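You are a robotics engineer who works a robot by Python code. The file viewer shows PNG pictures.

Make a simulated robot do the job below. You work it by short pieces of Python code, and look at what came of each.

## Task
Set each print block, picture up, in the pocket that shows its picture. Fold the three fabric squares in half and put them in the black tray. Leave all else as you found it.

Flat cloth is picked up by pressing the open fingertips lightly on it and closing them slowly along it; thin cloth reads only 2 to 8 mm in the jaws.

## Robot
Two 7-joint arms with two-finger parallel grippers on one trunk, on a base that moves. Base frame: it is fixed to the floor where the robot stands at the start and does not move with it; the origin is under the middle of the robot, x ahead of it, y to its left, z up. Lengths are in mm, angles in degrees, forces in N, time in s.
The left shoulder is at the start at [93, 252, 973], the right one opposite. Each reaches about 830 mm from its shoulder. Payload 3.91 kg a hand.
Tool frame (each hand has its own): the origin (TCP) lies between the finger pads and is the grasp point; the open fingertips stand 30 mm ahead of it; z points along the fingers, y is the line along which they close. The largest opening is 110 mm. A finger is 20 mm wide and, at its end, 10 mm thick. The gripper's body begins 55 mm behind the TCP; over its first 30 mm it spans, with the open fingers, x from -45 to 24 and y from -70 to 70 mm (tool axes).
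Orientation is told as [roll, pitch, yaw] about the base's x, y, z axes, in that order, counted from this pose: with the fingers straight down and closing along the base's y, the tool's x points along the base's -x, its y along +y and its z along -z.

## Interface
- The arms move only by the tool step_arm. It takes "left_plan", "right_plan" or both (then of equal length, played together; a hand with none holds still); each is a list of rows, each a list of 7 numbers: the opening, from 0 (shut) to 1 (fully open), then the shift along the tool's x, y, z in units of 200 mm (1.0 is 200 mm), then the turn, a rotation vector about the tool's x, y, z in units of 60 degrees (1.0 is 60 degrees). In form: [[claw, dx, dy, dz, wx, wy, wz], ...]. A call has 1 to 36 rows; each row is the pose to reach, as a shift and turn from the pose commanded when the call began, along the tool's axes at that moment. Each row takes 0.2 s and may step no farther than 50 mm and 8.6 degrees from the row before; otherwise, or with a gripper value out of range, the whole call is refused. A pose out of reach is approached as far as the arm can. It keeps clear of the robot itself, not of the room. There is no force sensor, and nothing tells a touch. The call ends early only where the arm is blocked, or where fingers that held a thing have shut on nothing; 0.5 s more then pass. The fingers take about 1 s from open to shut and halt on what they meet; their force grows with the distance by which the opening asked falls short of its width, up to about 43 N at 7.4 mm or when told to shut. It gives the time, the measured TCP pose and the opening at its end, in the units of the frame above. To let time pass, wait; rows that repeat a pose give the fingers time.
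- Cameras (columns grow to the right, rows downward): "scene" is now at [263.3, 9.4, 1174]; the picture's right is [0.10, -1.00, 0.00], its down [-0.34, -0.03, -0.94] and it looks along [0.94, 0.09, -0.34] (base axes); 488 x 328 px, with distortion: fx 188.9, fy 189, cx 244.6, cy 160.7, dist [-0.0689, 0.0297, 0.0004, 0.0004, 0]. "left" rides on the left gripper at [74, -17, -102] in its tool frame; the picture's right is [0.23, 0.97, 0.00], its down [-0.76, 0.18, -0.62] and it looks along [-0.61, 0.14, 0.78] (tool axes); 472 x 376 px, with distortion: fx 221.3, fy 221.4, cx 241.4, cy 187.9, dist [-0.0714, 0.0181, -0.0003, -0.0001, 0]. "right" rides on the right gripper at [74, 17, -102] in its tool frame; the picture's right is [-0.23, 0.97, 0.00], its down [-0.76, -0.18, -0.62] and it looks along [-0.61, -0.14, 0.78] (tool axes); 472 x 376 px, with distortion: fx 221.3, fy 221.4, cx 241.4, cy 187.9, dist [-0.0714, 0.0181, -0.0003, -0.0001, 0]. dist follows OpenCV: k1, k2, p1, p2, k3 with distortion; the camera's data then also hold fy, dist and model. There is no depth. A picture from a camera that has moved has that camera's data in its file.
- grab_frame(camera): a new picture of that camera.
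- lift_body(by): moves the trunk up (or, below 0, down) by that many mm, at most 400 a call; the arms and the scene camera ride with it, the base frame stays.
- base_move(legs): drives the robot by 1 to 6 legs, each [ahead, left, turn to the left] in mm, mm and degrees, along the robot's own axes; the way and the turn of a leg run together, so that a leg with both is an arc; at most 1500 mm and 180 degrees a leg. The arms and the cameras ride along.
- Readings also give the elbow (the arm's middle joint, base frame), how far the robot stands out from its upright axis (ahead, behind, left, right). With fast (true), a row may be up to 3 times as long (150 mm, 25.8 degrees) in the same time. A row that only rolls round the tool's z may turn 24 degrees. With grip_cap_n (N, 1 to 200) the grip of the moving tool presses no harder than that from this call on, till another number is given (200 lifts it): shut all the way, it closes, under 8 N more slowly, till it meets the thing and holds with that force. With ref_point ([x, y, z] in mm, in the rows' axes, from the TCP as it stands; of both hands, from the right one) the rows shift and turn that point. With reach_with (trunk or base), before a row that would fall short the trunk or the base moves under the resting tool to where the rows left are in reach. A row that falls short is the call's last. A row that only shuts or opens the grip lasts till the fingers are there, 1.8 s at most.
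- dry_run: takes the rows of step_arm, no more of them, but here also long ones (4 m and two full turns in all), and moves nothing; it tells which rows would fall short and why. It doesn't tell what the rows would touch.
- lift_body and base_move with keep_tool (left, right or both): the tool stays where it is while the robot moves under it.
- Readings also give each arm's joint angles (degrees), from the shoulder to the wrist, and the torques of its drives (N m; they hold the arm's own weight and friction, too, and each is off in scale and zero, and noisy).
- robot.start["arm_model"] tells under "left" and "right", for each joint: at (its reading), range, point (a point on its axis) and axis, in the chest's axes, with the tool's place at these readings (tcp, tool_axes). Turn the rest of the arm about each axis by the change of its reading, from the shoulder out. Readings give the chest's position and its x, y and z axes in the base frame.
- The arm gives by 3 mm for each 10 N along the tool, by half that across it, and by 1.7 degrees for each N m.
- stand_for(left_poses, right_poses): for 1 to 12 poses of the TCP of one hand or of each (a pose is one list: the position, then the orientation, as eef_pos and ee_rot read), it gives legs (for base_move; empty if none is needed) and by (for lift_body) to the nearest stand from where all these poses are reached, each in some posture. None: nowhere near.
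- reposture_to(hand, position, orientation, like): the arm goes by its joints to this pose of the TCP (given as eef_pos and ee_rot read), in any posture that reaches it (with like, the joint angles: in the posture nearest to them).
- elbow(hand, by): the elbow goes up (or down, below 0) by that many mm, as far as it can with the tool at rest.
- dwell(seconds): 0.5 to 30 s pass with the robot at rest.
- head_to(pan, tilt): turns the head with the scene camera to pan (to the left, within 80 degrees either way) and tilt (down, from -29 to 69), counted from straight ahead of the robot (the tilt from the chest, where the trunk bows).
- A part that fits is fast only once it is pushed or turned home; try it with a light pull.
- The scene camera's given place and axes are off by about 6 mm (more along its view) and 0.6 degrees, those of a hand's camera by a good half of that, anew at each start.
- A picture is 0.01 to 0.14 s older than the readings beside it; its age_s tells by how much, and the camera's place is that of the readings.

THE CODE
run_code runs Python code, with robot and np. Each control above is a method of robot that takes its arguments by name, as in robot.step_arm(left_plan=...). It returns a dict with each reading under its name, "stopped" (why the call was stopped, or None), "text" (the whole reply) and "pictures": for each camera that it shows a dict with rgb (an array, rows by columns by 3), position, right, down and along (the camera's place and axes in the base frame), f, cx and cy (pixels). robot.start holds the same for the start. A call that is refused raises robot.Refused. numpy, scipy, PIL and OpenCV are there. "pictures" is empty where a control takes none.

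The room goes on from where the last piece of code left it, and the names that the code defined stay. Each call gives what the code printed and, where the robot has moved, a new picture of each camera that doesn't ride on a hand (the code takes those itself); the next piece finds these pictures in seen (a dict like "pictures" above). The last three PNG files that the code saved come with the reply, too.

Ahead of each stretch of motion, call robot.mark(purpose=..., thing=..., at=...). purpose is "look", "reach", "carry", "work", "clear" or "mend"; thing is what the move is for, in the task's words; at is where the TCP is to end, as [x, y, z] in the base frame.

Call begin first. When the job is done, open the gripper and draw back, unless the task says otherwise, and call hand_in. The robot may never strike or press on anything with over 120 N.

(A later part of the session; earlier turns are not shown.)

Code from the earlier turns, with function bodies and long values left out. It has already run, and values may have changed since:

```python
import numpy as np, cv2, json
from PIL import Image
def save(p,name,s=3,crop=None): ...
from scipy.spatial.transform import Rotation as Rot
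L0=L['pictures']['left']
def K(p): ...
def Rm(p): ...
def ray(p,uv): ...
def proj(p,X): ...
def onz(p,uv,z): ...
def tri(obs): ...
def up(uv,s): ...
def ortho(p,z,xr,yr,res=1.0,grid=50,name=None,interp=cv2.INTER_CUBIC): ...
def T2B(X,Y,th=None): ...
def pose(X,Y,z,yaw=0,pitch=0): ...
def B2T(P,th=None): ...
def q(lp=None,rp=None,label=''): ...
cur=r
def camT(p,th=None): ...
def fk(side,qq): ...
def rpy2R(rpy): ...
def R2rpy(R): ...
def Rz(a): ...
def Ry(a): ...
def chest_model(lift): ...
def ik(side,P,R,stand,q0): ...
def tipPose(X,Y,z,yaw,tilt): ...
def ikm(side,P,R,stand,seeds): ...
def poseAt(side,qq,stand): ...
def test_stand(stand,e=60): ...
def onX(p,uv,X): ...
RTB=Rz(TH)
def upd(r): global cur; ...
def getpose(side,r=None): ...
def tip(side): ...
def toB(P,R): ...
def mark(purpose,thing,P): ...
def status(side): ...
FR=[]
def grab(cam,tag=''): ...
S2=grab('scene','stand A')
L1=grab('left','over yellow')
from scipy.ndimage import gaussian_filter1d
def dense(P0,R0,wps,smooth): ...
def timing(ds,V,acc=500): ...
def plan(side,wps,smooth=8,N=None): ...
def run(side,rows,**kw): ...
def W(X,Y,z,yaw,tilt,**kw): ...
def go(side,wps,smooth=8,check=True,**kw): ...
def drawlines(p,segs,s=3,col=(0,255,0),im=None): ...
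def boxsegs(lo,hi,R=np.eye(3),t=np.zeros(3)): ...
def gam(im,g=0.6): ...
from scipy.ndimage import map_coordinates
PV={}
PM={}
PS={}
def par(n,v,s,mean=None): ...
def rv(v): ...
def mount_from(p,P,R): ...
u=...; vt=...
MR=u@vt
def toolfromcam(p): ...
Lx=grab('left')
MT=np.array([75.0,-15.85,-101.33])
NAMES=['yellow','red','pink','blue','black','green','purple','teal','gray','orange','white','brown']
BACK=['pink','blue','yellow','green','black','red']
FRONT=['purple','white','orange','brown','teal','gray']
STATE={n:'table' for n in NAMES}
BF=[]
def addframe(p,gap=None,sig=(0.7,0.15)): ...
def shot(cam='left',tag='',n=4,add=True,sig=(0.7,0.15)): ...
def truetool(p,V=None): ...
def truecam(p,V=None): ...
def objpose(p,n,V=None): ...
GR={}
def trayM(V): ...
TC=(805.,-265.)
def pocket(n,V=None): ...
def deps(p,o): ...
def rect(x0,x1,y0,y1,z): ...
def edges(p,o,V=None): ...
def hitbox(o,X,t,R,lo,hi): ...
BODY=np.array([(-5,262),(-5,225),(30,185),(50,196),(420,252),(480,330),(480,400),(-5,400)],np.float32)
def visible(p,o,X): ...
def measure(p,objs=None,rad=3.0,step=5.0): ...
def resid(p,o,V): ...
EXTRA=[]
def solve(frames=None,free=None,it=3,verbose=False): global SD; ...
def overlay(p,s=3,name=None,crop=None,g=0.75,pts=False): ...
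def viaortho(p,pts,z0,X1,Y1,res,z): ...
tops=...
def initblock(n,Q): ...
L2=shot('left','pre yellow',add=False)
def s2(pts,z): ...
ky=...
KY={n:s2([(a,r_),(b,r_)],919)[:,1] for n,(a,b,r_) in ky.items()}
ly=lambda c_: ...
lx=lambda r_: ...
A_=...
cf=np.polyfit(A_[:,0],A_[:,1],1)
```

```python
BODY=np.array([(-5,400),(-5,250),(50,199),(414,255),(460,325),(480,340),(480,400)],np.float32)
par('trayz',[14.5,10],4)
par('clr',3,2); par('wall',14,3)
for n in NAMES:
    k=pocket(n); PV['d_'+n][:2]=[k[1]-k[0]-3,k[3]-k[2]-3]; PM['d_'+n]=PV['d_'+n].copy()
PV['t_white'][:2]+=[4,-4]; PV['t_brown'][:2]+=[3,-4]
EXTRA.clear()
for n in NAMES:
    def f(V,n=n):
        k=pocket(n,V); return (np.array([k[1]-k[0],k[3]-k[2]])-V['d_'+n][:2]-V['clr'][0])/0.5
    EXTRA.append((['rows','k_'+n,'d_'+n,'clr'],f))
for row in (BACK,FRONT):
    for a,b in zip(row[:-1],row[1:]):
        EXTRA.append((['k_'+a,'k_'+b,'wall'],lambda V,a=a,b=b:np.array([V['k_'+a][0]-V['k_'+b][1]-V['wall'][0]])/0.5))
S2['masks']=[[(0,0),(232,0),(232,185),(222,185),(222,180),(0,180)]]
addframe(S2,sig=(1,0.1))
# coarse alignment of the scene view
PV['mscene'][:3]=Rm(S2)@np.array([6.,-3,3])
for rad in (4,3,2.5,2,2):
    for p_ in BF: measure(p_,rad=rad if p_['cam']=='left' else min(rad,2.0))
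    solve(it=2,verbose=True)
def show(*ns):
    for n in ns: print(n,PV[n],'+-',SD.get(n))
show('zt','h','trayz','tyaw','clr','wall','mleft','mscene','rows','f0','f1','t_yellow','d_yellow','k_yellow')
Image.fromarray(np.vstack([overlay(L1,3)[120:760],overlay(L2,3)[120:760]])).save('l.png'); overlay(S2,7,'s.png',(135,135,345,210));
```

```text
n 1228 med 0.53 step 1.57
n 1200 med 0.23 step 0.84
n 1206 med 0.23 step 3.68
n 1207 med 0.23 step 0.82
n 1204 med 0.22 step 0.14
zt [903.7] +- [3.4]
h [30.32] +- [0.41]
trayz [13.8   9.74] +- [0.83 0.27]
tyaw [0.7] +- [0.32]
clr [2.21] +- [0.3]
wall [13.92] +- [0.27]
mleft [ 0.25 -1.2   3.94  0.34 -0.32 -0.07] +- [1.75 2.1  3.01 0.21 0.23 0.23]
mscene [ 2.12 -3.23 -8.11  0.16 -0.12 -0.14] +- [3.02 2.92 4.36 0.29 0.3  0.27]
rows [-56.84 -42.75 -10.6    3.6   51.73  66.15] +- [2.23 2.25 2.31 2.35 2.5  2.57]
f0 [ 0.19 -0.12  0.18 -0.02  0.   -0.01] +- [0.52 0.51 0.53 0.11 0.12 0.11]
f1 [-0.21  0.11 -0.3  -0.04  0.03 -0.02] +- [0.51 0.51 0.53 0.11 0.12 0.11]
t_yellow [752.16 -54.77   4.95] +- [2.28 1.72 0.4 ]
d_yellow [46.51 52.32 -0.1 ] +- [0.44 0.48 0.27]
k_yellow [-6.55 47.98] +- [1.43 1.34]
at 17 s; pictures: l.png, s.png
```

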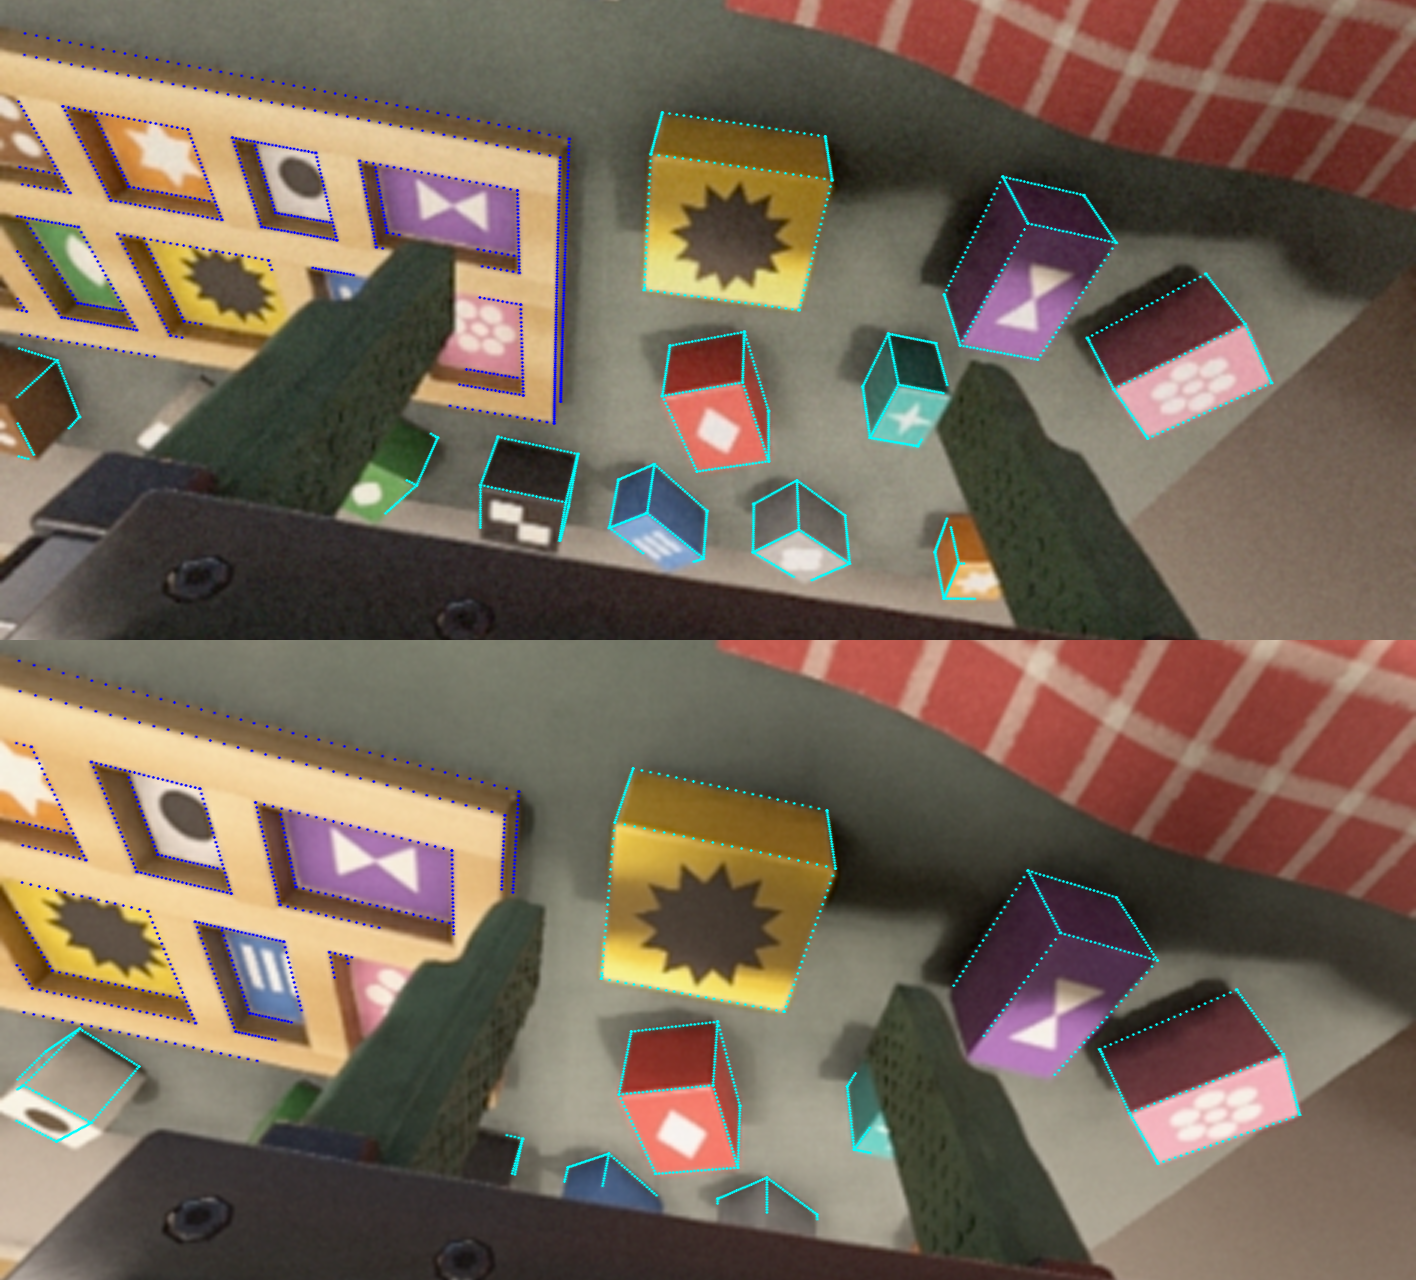

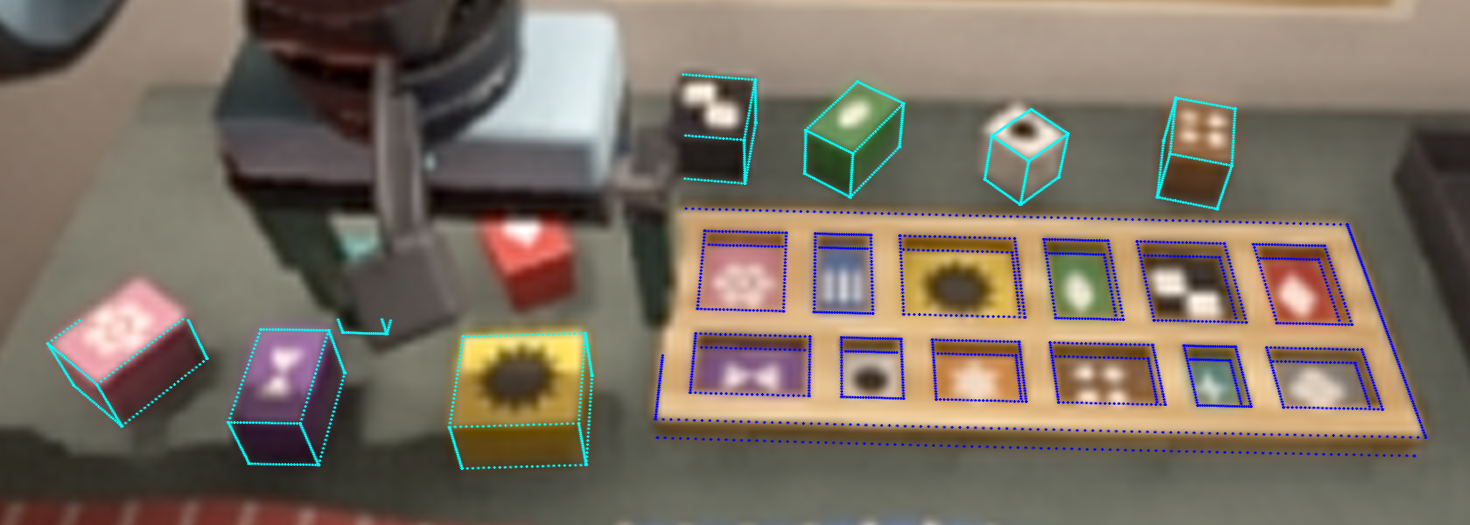

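```python
for n in NAMES: PS['d_'+n][2]=1.5
def local(p):
    """told tool pose for a wanted true pose, by the fit of the latest picture"""
    f=PV[p['id']]; return lambda P,R:(P-f[:3],rv(f[3:]).T@R)
def graspPose(n,turn,tilt,depth=13,up_=0,back=0):
    a=PV['t_'+n]; top=PV['zt'][0]+PV['h'][0]+PV['d_'+n][2]; yaw=a[2]+turn
    sh=Rz(yaw)@np.array([6*np.tan(np.radians(tilt))-back,0,0])
    return tipPose(a[0]+sh[0],a[1]+sh[1],top-depth+up_,yaw,tilt)
def grip(n,turn,tilt,p,depth=13,force=25):
    P,R=local(p)(*graspPose(n,turn,tilt,depth))
    mark('reach',n+' print block',P)
    rows=plan('left',[dict(P=P,R=R,v=90)])
    rows.append([0.0]+rows[-1][1:])
    d=robot.dry_run(left_plan=rows); assert d['text'].startswith('every row'),d['text']
    run('left',rows,grip_cap_n=force); status('left')
grip('yellow',0,10,L2)
L3=shot('left','gripped yellow',add=False); save(L3,'l.png',3)
```

```text
["left joints allow a turn about the tool's z of: [270.0, -70.0]"]
left t 19.6 tip [754.3 -55.1 921.6] rpy [-0.1 -9.9  5.3] gap 51.1 q [101.5, 65.9, -91.5, 131.6, 71.1, -86.8, 99.6] elbow [ 707.  248. 1168.] chest [320.7, -84.4, 1201.1]
at 20 s; pictures: scene, l.png
```

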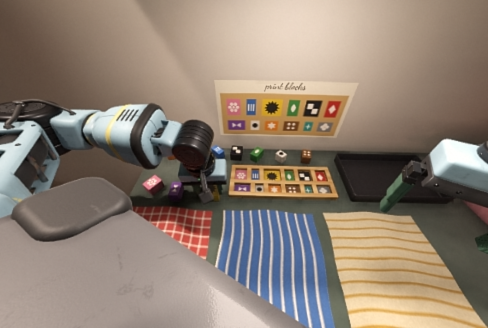

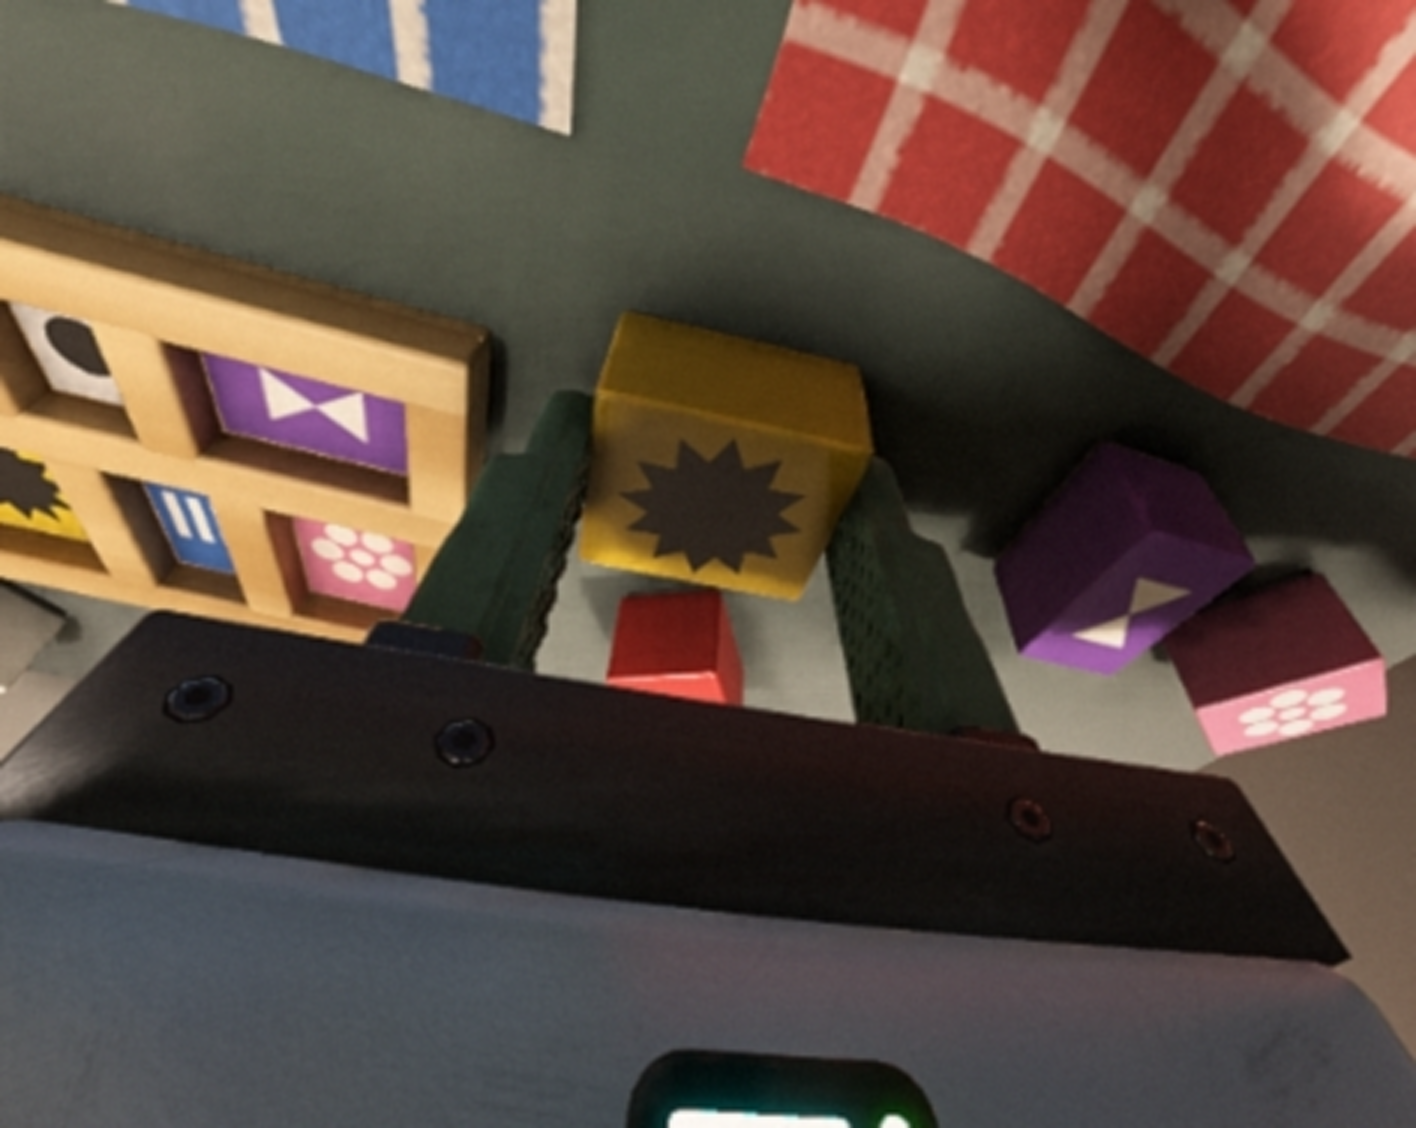

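```python
def fitnew(p,rads=(4,2.5,2),full=True,free=None):
    for rad in rads:
        measure(p,rad=rad); solve(frames=[p],free=set([p['id']]+(free or [])),it=2)
    if full:
        solve(it=2); measure(p,rad=2); solve(it=1,verbose=True)
def took(n,p,prev):
    """block n is now in the hand; p shows it gripped, still on the table"""
    t,Rb=objpose(prev,n); STATE[n]='hand'
    addframe(p,cur['left_finger_gap']); PV[p['id']][:]=PV[prev['id']]
    P,R=truetool(p); GR[n]=R.T@Rb
    par('g_'+n,np.r_[R.T@(t-P),0,0,0],[4,4,4,3,3,3])
    def f(V):
        t,Rb=objpose(p,n,V); return np.array([(t[2]-V['zt'][0]-V['h'][0]-V['d_'+n][2])/0.3,Rb[0,2]*57.3/0.4,Rb[1,2]*57.3/0.4])
    EXTRA.append(([p['id'],'g_'+n,'zt','h','d_'+n],f))
    fitnew(p,free=['g_'+n])
    print('in hand: tool-frame top middle',PV['g_'+n],' fingertip depth',round(objpose(p,n)[0][2]-(truetool(p)[0]+30*truetool(p)[1][:,2])[2],1))
took('yellow',L3,L2)
for p_ in BF: measure(p_,rad=2.5)
solve(it=2,verbose=True)
show('zt','h','trayz','tyaw','clr','wall','mleft','rows',L3['id'],'t_yellow','g_yellow',*['d_'+n for n in NAMES])
P,R=truetool(L3); g=L3['gap']; im=overlay(L3,4); im=drawlines(truecam(L3),boxsegs([-10,g/2,0],[10,g/2+10,30],R,P)+boxsegs([-10,-g/2-10,0],[10,-g/2,30],R,P),4,(255,0,0),im); Image.fromarray(im[250:1050]).save('l.png')
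```

```text
n 1567 med 0.23 step 0.09
in hand: tool-frame top middle [-0.87 -1.45 17.32 -0.03 -0.38 -0.18]  fingertip depth 12.6
n 1583 med 0.24 step 0.11
zt [904.38] +- [2.57]
h [30.34] +- [0.58]
trayz [13.58  9.72] +- [0.68 0.2 ]
tyaw [0.76] +- [0.31]
clr [2.21] +- [0.28]
wall [13.92] +- [0.25]
mleft [ 0.59 -1.39  3.87  0.36 -0.38 -0.13] +- [1.55 1.83 2.41 0.18 0.22 0.22]
rows [-56.77 -42.67 -10.63   3.64  51.65  66.25] +- [1.98 1.99 2.03 2.06 2.19 2.24]
f3 [-0.49 -0.14 -0.4  -0.1   0.09 -0.03] +- [0.44 0.44 0.5  0.1  0.11 0.09]
t_yellow [752.19 -54.66   4.99] +- [1.93 1.49 0.39]
g_yellow [-0.85 -1.4  17.27 -0.03 -0.38 -0.17] +- [1.83 1.49 2.46 0.36 0.29 0.55]
d_yellow [46.61 52.28 -0.64] +- [0.39 0.4  0.63]
d_red [46.3  31.64 -0.43] +- [0.54 0.35 0.67]
d_pink [45.71 36.68 -0.47] +- [0.38 0.45 0.63]
d_blue [45.67 23.92 -0.  ] +- [0.63 0.56 0.9 ]
d_black [45.82 39.45 -0.73] +- [0.64 0.62 0.92]
d_green [45.8  28.22 -0.19] +- [0.64 0.73 1.44]
d_purple [29.79 48.1   0.34] +- [0.32 0.48 0.6 ]
d_teal [29.89 20.59  0.11] +- [0.53 0.73 1.04]
d_gray [29.83 40.23  0.59] +- [0.53 1.2  0.97]
d_orange [29.83 36.05 -0.01] +- [0.6  0.71 1.41]
d_white [29.63 24.05  0.77] +- [0.57 0.59 0.75]
d_brown [29.79 43.16  0.35] +- [0.58 1.31 0.91]
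at 20 s; pictures: l.png
```

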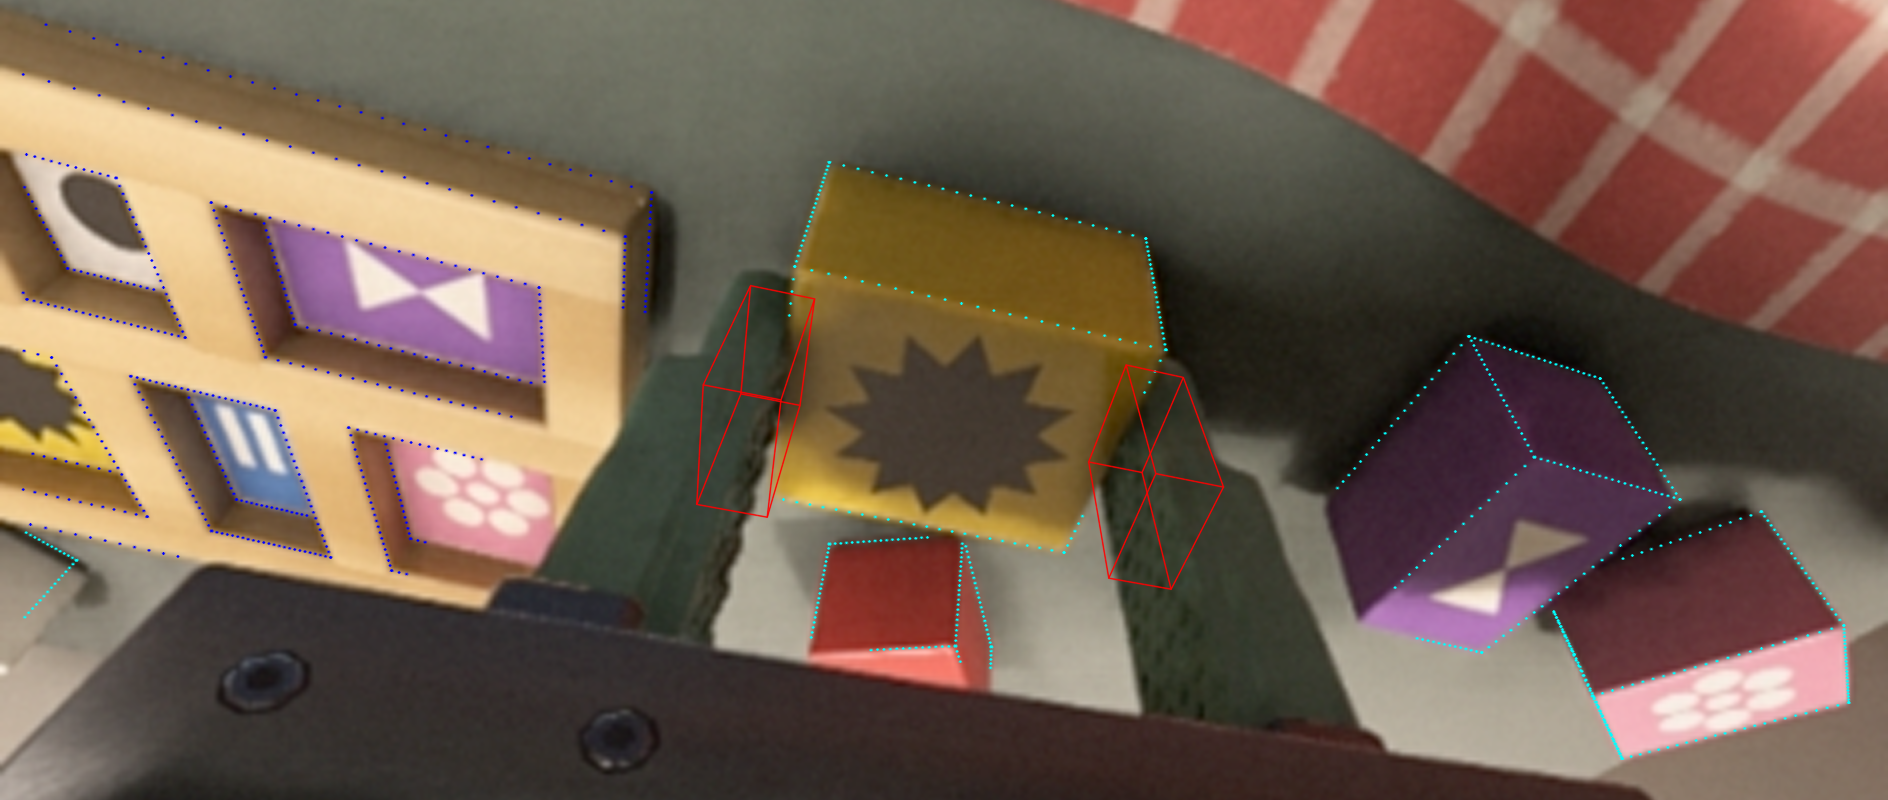

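```python
par('pad',0.8,1.0)
def lineobs(p,a,b,uv,sig=0.8):
    def f(V):
        P,R=truetool(p,V); A=np.array(a,float);B=np.array(b,float)
        A[1]+=np.sign(A[1])*V['pad'][0];B[1]+=np.sign(B[1])*V['pad'][0]
        q_=proj(truecam(p,V),[P+R@A,P+R@B]); t=q_[1]-q_[0]; t/=np.linalg.norm(t); e=uv-q_[0]
        return np.array([t[0]*e[1]-t[1]*e[0]])/sig
    EXTRA.append((['mleft','pad',p['id']],f))
c5=lambda x,y:up((x+450,y+550),5)
for p_,pts in [(L1,[(280,57),(1185,253),(308,130),(1141,305)]),(L2,[(425,87),(1070,224),(452,150),(1021,280)])]:
    g=p_['gap']/2
    lineobs(p_,(10,-g,30),(10,-g-10,30),c5(*pts[0]),1.5); lineobs(p_,(10,g,30),(10,g+10,30),c5(*pts[1]),1.5)
    lineobs(p_,(10,-g,30),(-10,-g,30),c5(*pts[2])); lineobs(p_,(10,g,30),(-10,g,30),c5(*pts[3]))
EXTRA.append((['g_yellow'],lambda V:V['g_yellow'][1:2]/0.4))
solve(it=3,verbose=True); show('zt','pad','mleft','g_yellow','d_yellow','trayz')
def placePose(n,turn180=False,above=0.0,level=True):
    """true tool pose that puts the held block over its pocket, its underside 'above' the tray's top"""
    k=pocket(n); t,Rt=trayM(PV); h=PV['h'][0]+PV['d_'+n][2]
    c=t+Rt@np.array([(k[0]+k[1])/2,(k[2]+k[3])/2,h+above]); Rb=Rt@Rz(180 if turn180 else 0)
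    a=PV['g_'+n]; R=Rb@(GR[n]@rv(a[3:])).T
    return c-R@a[:3],R
def carry(n,p,turn180=False,lift=42,hover=14,via=None):
    P0,R0=getpose('left'); P,R=placePose(n,turn180,hover)
    zc=max(P0[2]+lift,P[2]+12)
    w=[dict(P=[P0[0],P0[1],zc],R=R0,v=130)]+(via or [])+[dict(P=[P[0],P[1],zc],R=R,v=220),dict(P=P,R=R,v=100)]
    mark('carry',n+' print block',placePose(n,turn180,-PV['trayz'][1])[0])
    go('left',w,smooth=9); status('left')
print(placePose('yellow',above=14)[0],R2rpy(placePose('yellow',above=14)[1]))
carry('yellow',L3)
L4=shot('left','hover yellow'); fitnew(L4)
show('zt','mleft',L4['id'],'g_yellow','trayz','tyaw','clr')
overlay(L4,3,'l.png');
```

```text
n 1583 med 0.24 step 0.06
zt [904.72] +- [1.68]
pad [1.39] +- [0.58]
mleft [ 1.37  0.61  5.26  0.35 -0.41 -0.11] +- [0.55 0.68 1.66 0.17 0.2  0.19]
g_yellow [-3.18 -0.1  17.24 -0.03 -0.4  -0.18] +- [0.93 0.27 1.6  0.36 0.29 0.53]
d_yellow [46.68 52.34 -0.67] +- [0.36 0.36 0.63]
trayz [13.49  9.73] +- [0.67 0.2 ]
[ 828.65 -242.88  978.43] [-0.09 -9.48  1.21]
["left joints allow a turn about the tool's z of: [260.0, -80.0]"]
left t 21.8 tip [ 833.2 -243.2  948.5] rpy [-0.  -9.9  1.3] gap 51.1 q [105.8, 32.2, -89.0, 94.0, 76.3, -89.0, 90.8] elbow [ 761.   62. 1173.] chest [320.2, -84.3, 1202.3]
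n 2414 med 0.29 step 0.26
zt [905.16] +- [1.51]
mleft [ 1.36  0.67  5.66  0.4  -0.42 -0.08] +- [0.42 0.61 1.63 0.11 0.14 0.14]
f4 [ 0.22 -0.35  0.11  0.08 -0.04  0.03] +- [0.58 0.58 0.44 0.09 0.11 0.09]
g_yellow [-2.8  -0.1  16.58  0.02 -0.3  -0.03] +- [0.89 0.26 1.55 0.33 0.25 0.38]
trayz [13.62  9.76] +- [0.36 0.14]
tyaw [0.76] +- [0.18]
clr [2.67] +- [0.19]
at 22 s; pictures: scene, l.png
```

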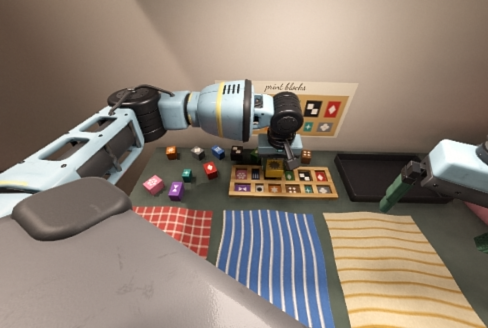

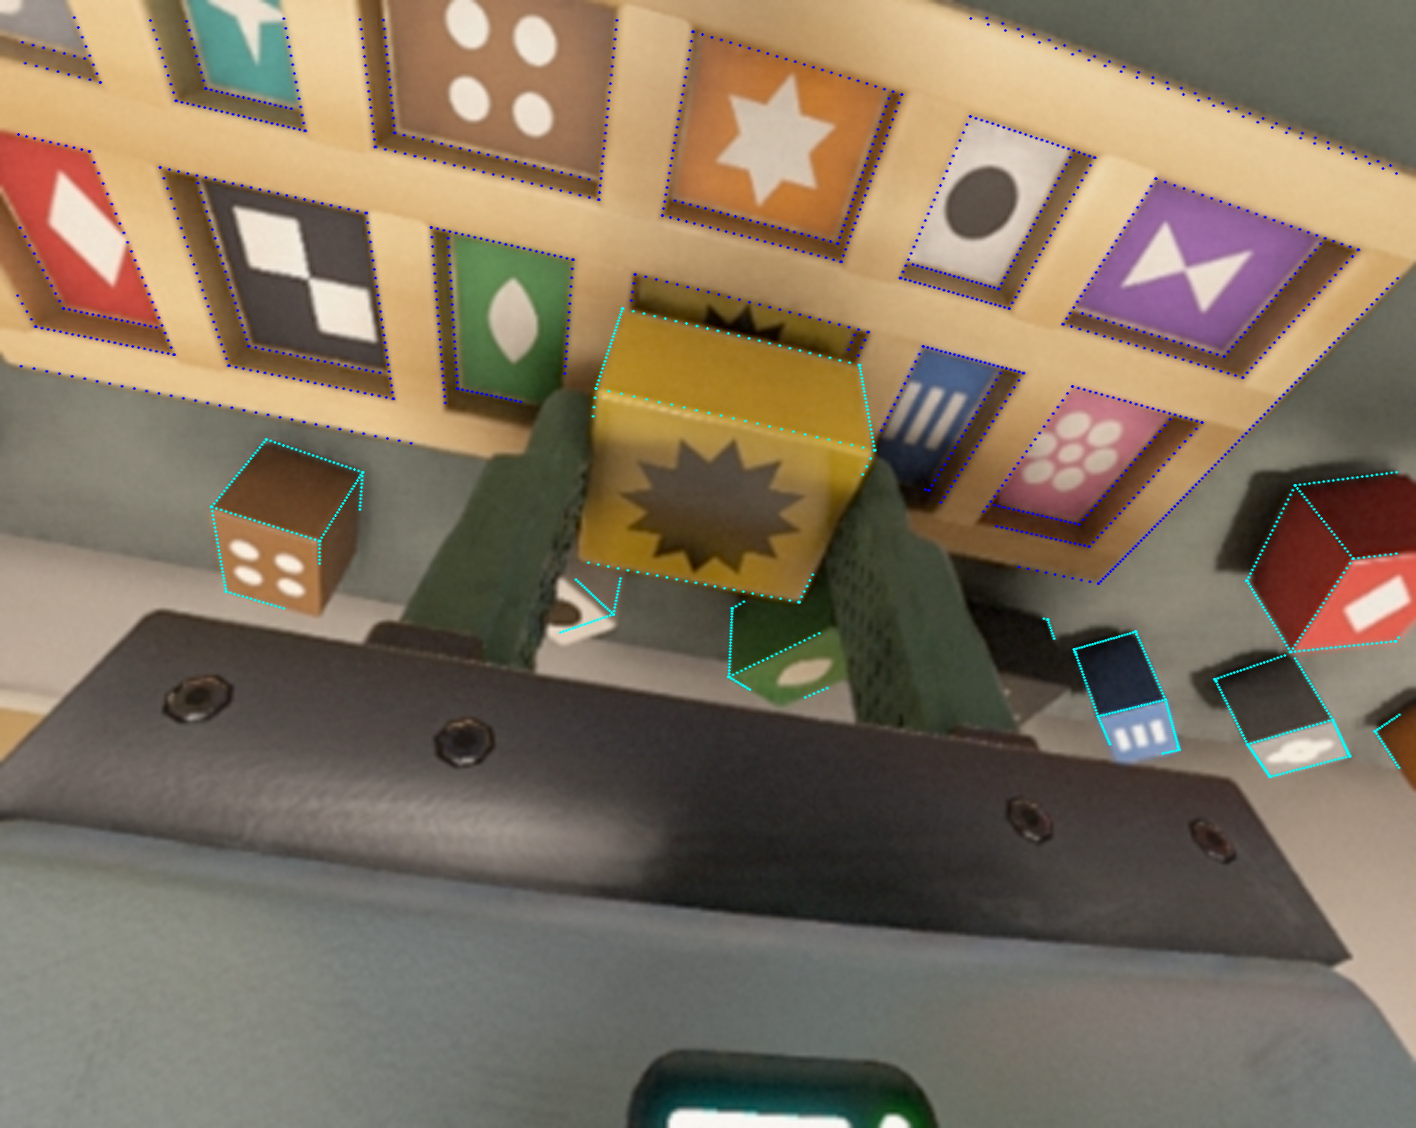

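```python
def pocketerr(n,p):
    t,Rb=objpose(p,n); k=pocket(n); tt,Rt=trayM(PV); h=PV['h'][0]+PV['d_'+n][2]
    b=Rt.T@(t-Rb[:,2]*h-tt)-[(k[0]+k[1])/2,(k[2]+k[3])/2,0]
    e=Rot.from_matrix(Rt.T@Rb).as_euler('xyz',degrees=True); e[2]=(e[2]+90)%180-90
    print(n,'underside vs pocket mouth',b,'angles',e); return b,e
def settle(p):
    P,R=p['tool']; a,b=toB(P,R); cur['left_eef_pos']=list(RTB@P); cur['left_ee_rot']=list(R2rpy(RTB@R))
print(getpose('left')[0],L4['tool'][0],R2rpy(getpose('left')[1]),R2rpy(L4['tool'][1]))
pocketerr('yellow',L4); settle(L4)
P,R=local(L4)(*placePose('yellow',above=2.5)); print(P,R2rpy(R))
go('left',[dict(P=P,R=R,v=40)]); status('left')
L5=shot('left','rim yellow'); PV[L5['id']][:]=PV[L4['id']]; fitnew(L5,rads=(2.5,2))
print(getpose('left')[0],L5['tool'][0],R2rpy(L5['tool'][1])); show(L4['id'],L5['id'],'g_yellow'); pocketerr('yellow',L5)
a=overlay(L5,6,crop=(150,60,350,210)); b=cv2.resize(gam(L5['rgb'],.7)[60:210,150:350],None,fx=6,fy=6,interpolation=cv2.INTER_CUBIC); Image.fromarray(np.hstack([a[:,150:1050],b[:,150:1050]])).save('l.png')
```

```text
[ 828.09 -243.29  978.1 ] [ 827.93 -243.49  978.26] [-0.  -9.9  1.3] [-0.01 -9.89  1.28]
yellow underside vs pocket mouth [ 0.46 -1.71 13.7 ] angles [ 0.21 -0.36  0.21]
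[ 827.74 -241.59  967.1 ] [-0.22 -9.53  1.1 ]
["left joints allow a turn about the tool's z of: [260.0, -80.0]"]
left t 22.7 tip [ 832.7 -240.9  937.6] rpy [-0.5 -9.3  0.9] gap 51.1 q [106.2, 33.0, -90.7, 94.4, 76.9, -86.9, 90.4] elbow [ 762.   66. 1171.] chest [320.9, -84.6, 1200.3]
n 3179 med 0.28 step 0.78
[ 827.83 -240.68  967.2 ] [ 827.74 -240.76  967.46] [-0.47 -9.34  0.87]
f4 [ 0.11  0.   -0.01  0.05 -0.04 -0.  ] +- [0.45 0.45 0.37 0.08 0.09 0.08]
f5 [ 0.12 -0.52  0.44  0.12 -0.11  0.07] +- [0.45 0.45 0.36 0.08 0.09 0.08]
g_yellow [-2.77 -0.09 16.48  0.18 -0.35  0.14] +- [0.88 0.25 1.54 0.3  0.23 0.32]
yellow underside vs pocket mouth [-0.03  0.28  2.98] angles [-0.04  0.08 -0.05]
at 23 s; pictures: scene, l.png
```

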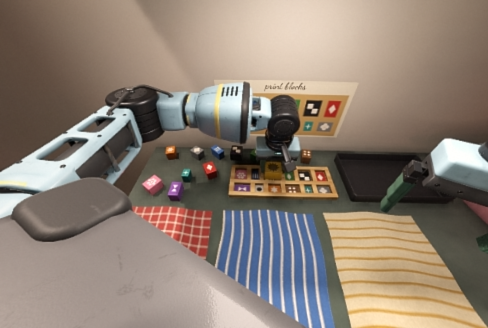

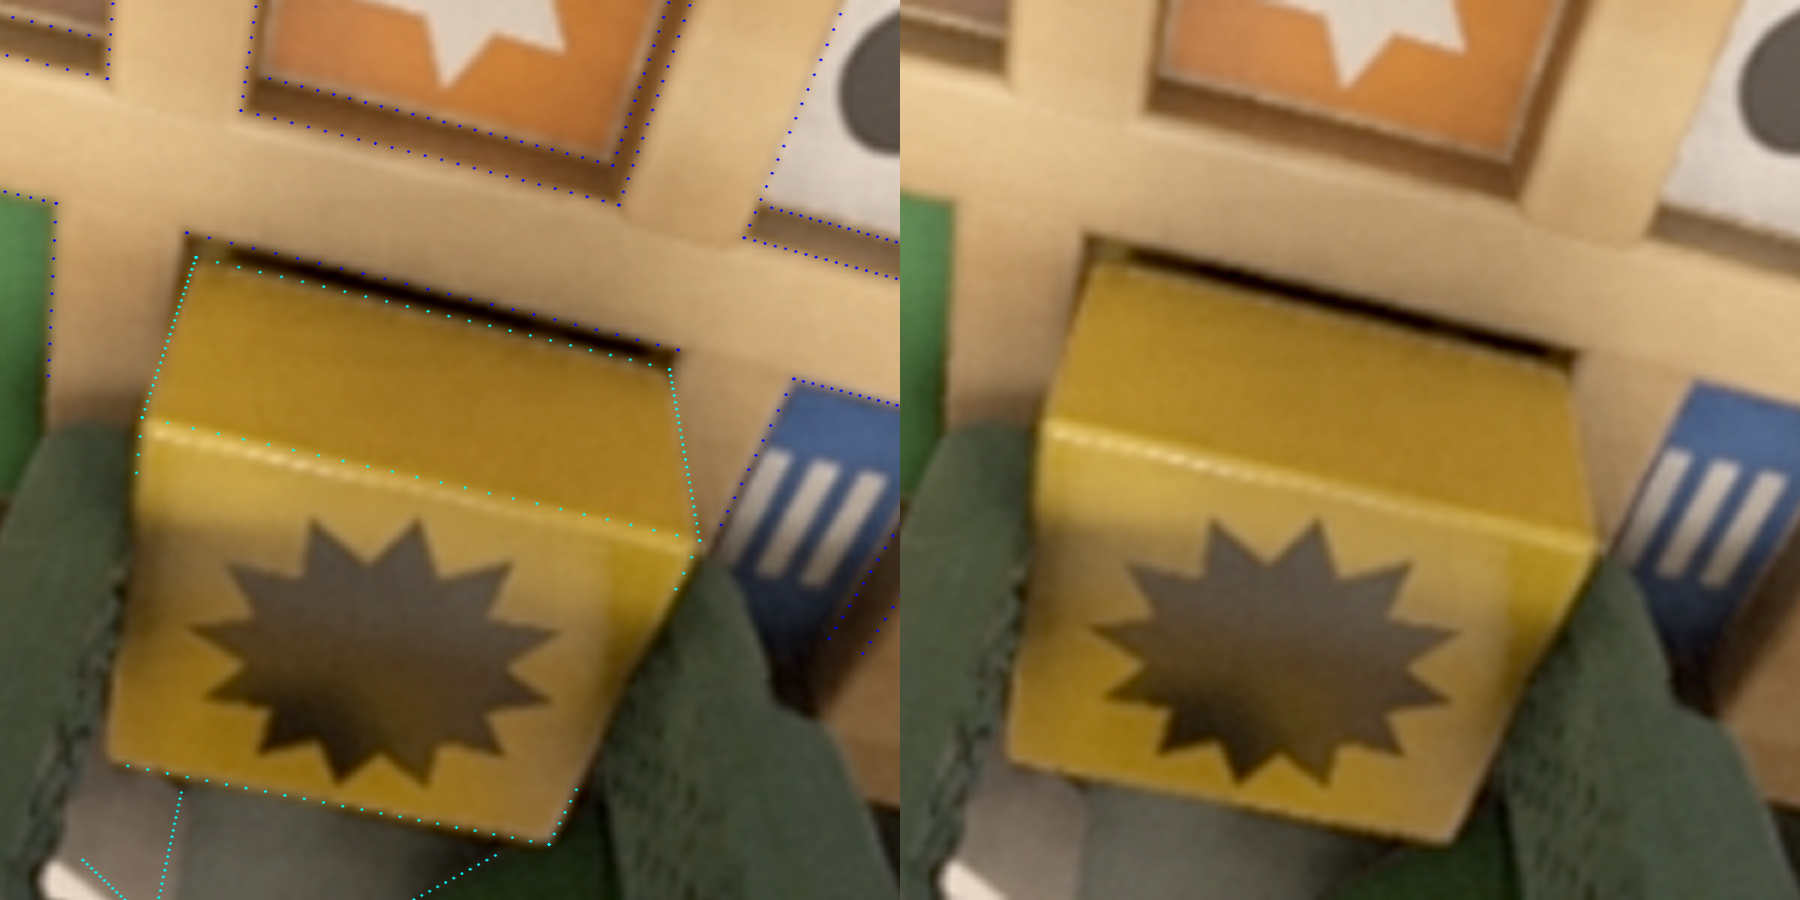

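```python
def insert(n,p,turn180=False,extra=0.0):
    settle(p)
    Pa,Ra=local(p)(*placePose(n,turn180,3.0)); P,R=local(p)(*placePose(n,turn180,-PV['trayz'][1]-extra))
    P0,R0=getpose('left'); w=[dict(P=P,R=R,v=30)]
    if P0[2]>Pa[2]+3: w=[dict(P=Pa+[0,0,2],R=Ra,v=40)]+w
    go('left',w,smooth=1.5)
    q_=shot('left','seated '+n); PV[q_['id']][:]=PV[p['id']]
    fitnew(q_,rads=(2.5,2),full=False); print('track',q_['tool'][0]-P,'f',PV[q_['id']]); pocketerr(n,q_)
    return q_
def closeup(p,name='l.png',crop=(150,60,350,215)):
    a=overlay(p,5,crop=crop); b=cv2.resize(gam(p['rgb'],.7)[crop[1]:crop[3],crop[0]:crop[2]],None,fx=5,fy=5,interpolation=cv2.INTER_CUBIC); Image.fromarray(np.hstack([a,b])).save(name)
L6=insert('yellow',L5); closeup(L6); print(cur['left_joint torques'])
```

```text
["left joints allow a turn about the tool's z of: [260.0, -80.0]"]
track [ 0.22 -0.11  3.25] f [-0.09 -0.13 -0.07  0.03 -0.07 -0.01]
yellow underside vs pocket mouth [ 0.15  0.31 -6.99] angles [ 0.04 -0.18  0.03]
[16.81, -0.13, 8.32, 0.16, 0.33, 0.19, -0.03]
at 24 s; pictures: scene, l.png
```

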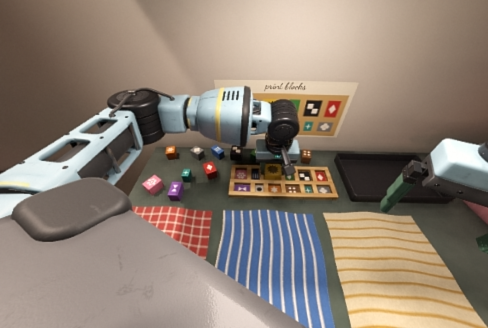

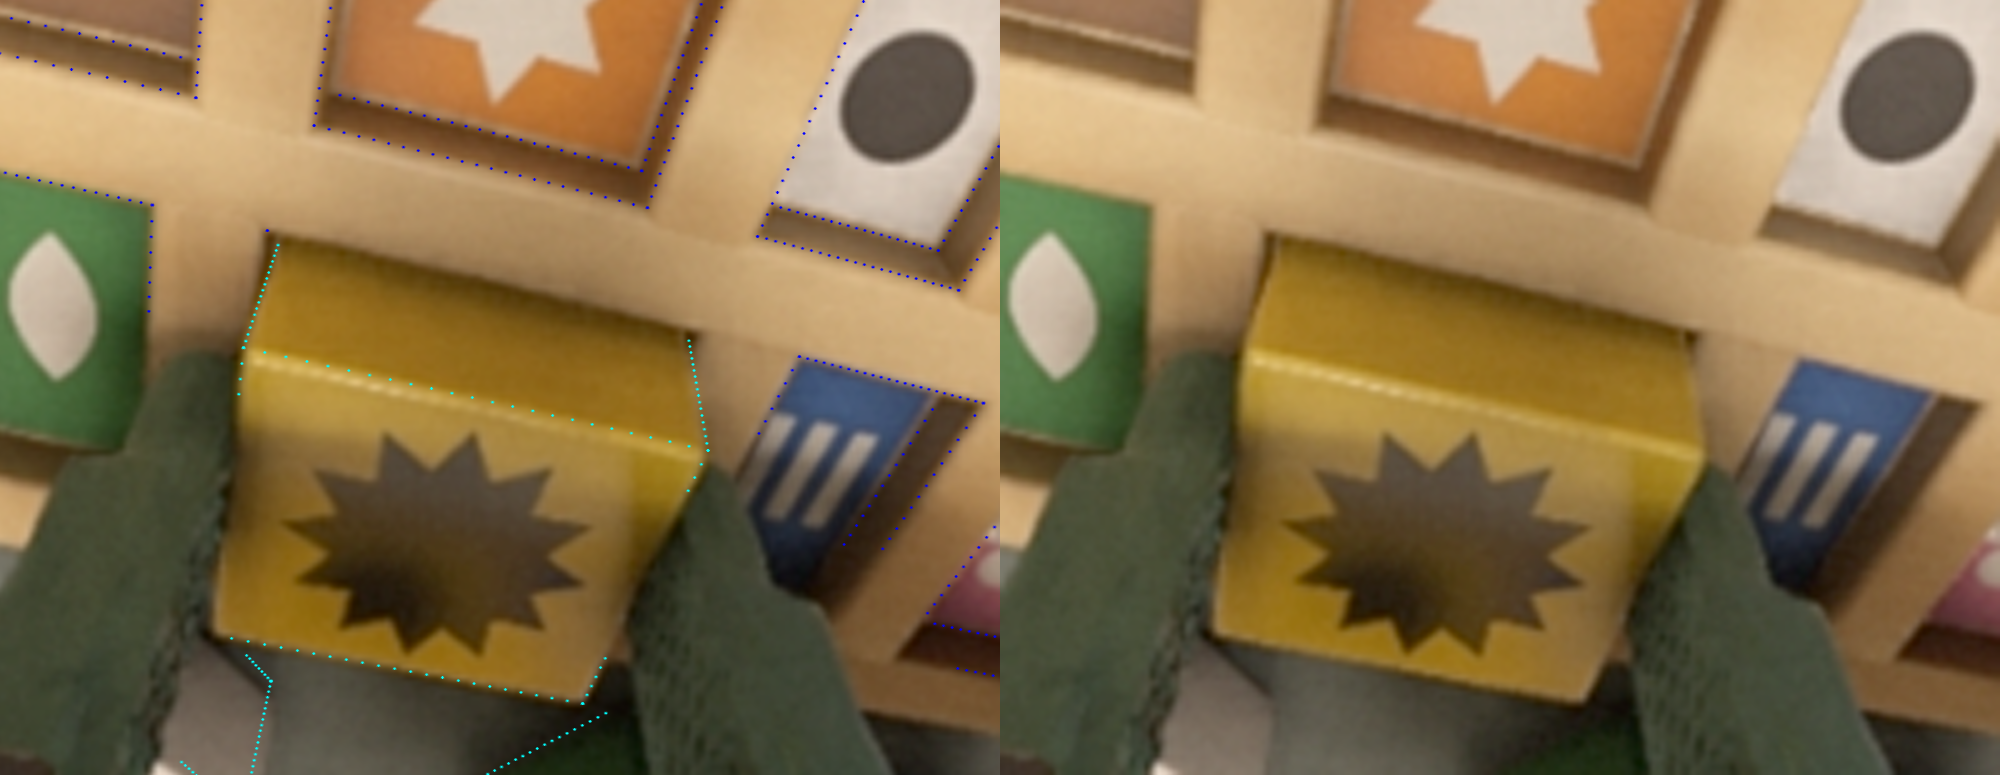

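```python
print(cur['text']); 
Lx=shot('left',add=False); print(toolfromcam(Lx)[0],L6['tool'][0],getpose('left')[0])
print(np.array(plan('left',[dict(P=getpose('left')[0]+[0,0,-12.7],R=getpose('left')[1],v=30)],1.5))[:,1:4]*200)
```

```text
t: 23.5
left_eef_pos: [860.3, -60.9, 957.7]
left_ee_rot: [-0.3, -9.6, 13.2]
left_finger_gap: 51.1
left_joint angles: [105.3, 32.7, -91.0, 94.1, 75.7, -86.3, 90.8]
left_joint torques: [16.81, -0.13, 8.32, 0.16, 0.33, 0.19, -0.03]
left_elbow: [731.0, 225.0, 1165.8]
right_eef_pos: [654.9, -319.8, 1132.7]
right_ee_rot: [-0.4, -0.5, -15.6]
right_finger_gap: 110.0
right_joint angles: [136.8, 36.6, -98.1, 113.2, -68.2, 89.4, -104.8]
right_joint torques: [15.27, -2.19, 6.95, -2.04, 0.0, -0.05, -0.1]
right_elbow: [474.0, -569.1, 1316.1]
left joints allow a turn about the tool's z of: [260.0, -80.0]
trunk travel left (down, up): [-452.0, 63.0]
robot x, y, heading: [290.1, -78.9, -15.4]
stands out: [580.0, 280.0, 470.0, 490.0]
chest position: [320.7, -84.5, 1200.5]
chest axes: [[0.9036, -0.2476, -0.3495], [0.2642, 0.9645, 0.0], [0.3371, -0.0923, 0.9369]]
head pan, tilt: [30.0, 45.1]
[ 827.93 -241.19  957.97] [ 827.93 -241.19  957.97] [ 828.   -241.33  957.7 ]
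[[ 0.72  0.02  4.25]
 [ 1.45  0.04  8.55]
 [ 2.12  0.07 12.52]]
at 24 s; pictures: none, as the robot has not moved
```

```python
def z(p,x0,y0,w=90,h=70,s=7,g=.55): return cv2.resize(gam(p['rgb'],g)[y0:y0+h,x0:x0+w],None,fx=s,fy=s,interpolation=cv2.INTER_CUBIC)
Image.fromarray(np.vstack([np.hstack([z(L2,0,150),z(L2,350,135),z(L3,200,90)]),np.hstack([z(L4,200,75),z(L4,55,135),z(L5,200,85)])])).save('l.png')
```

```text
at 24 s; pictures: l.png
```

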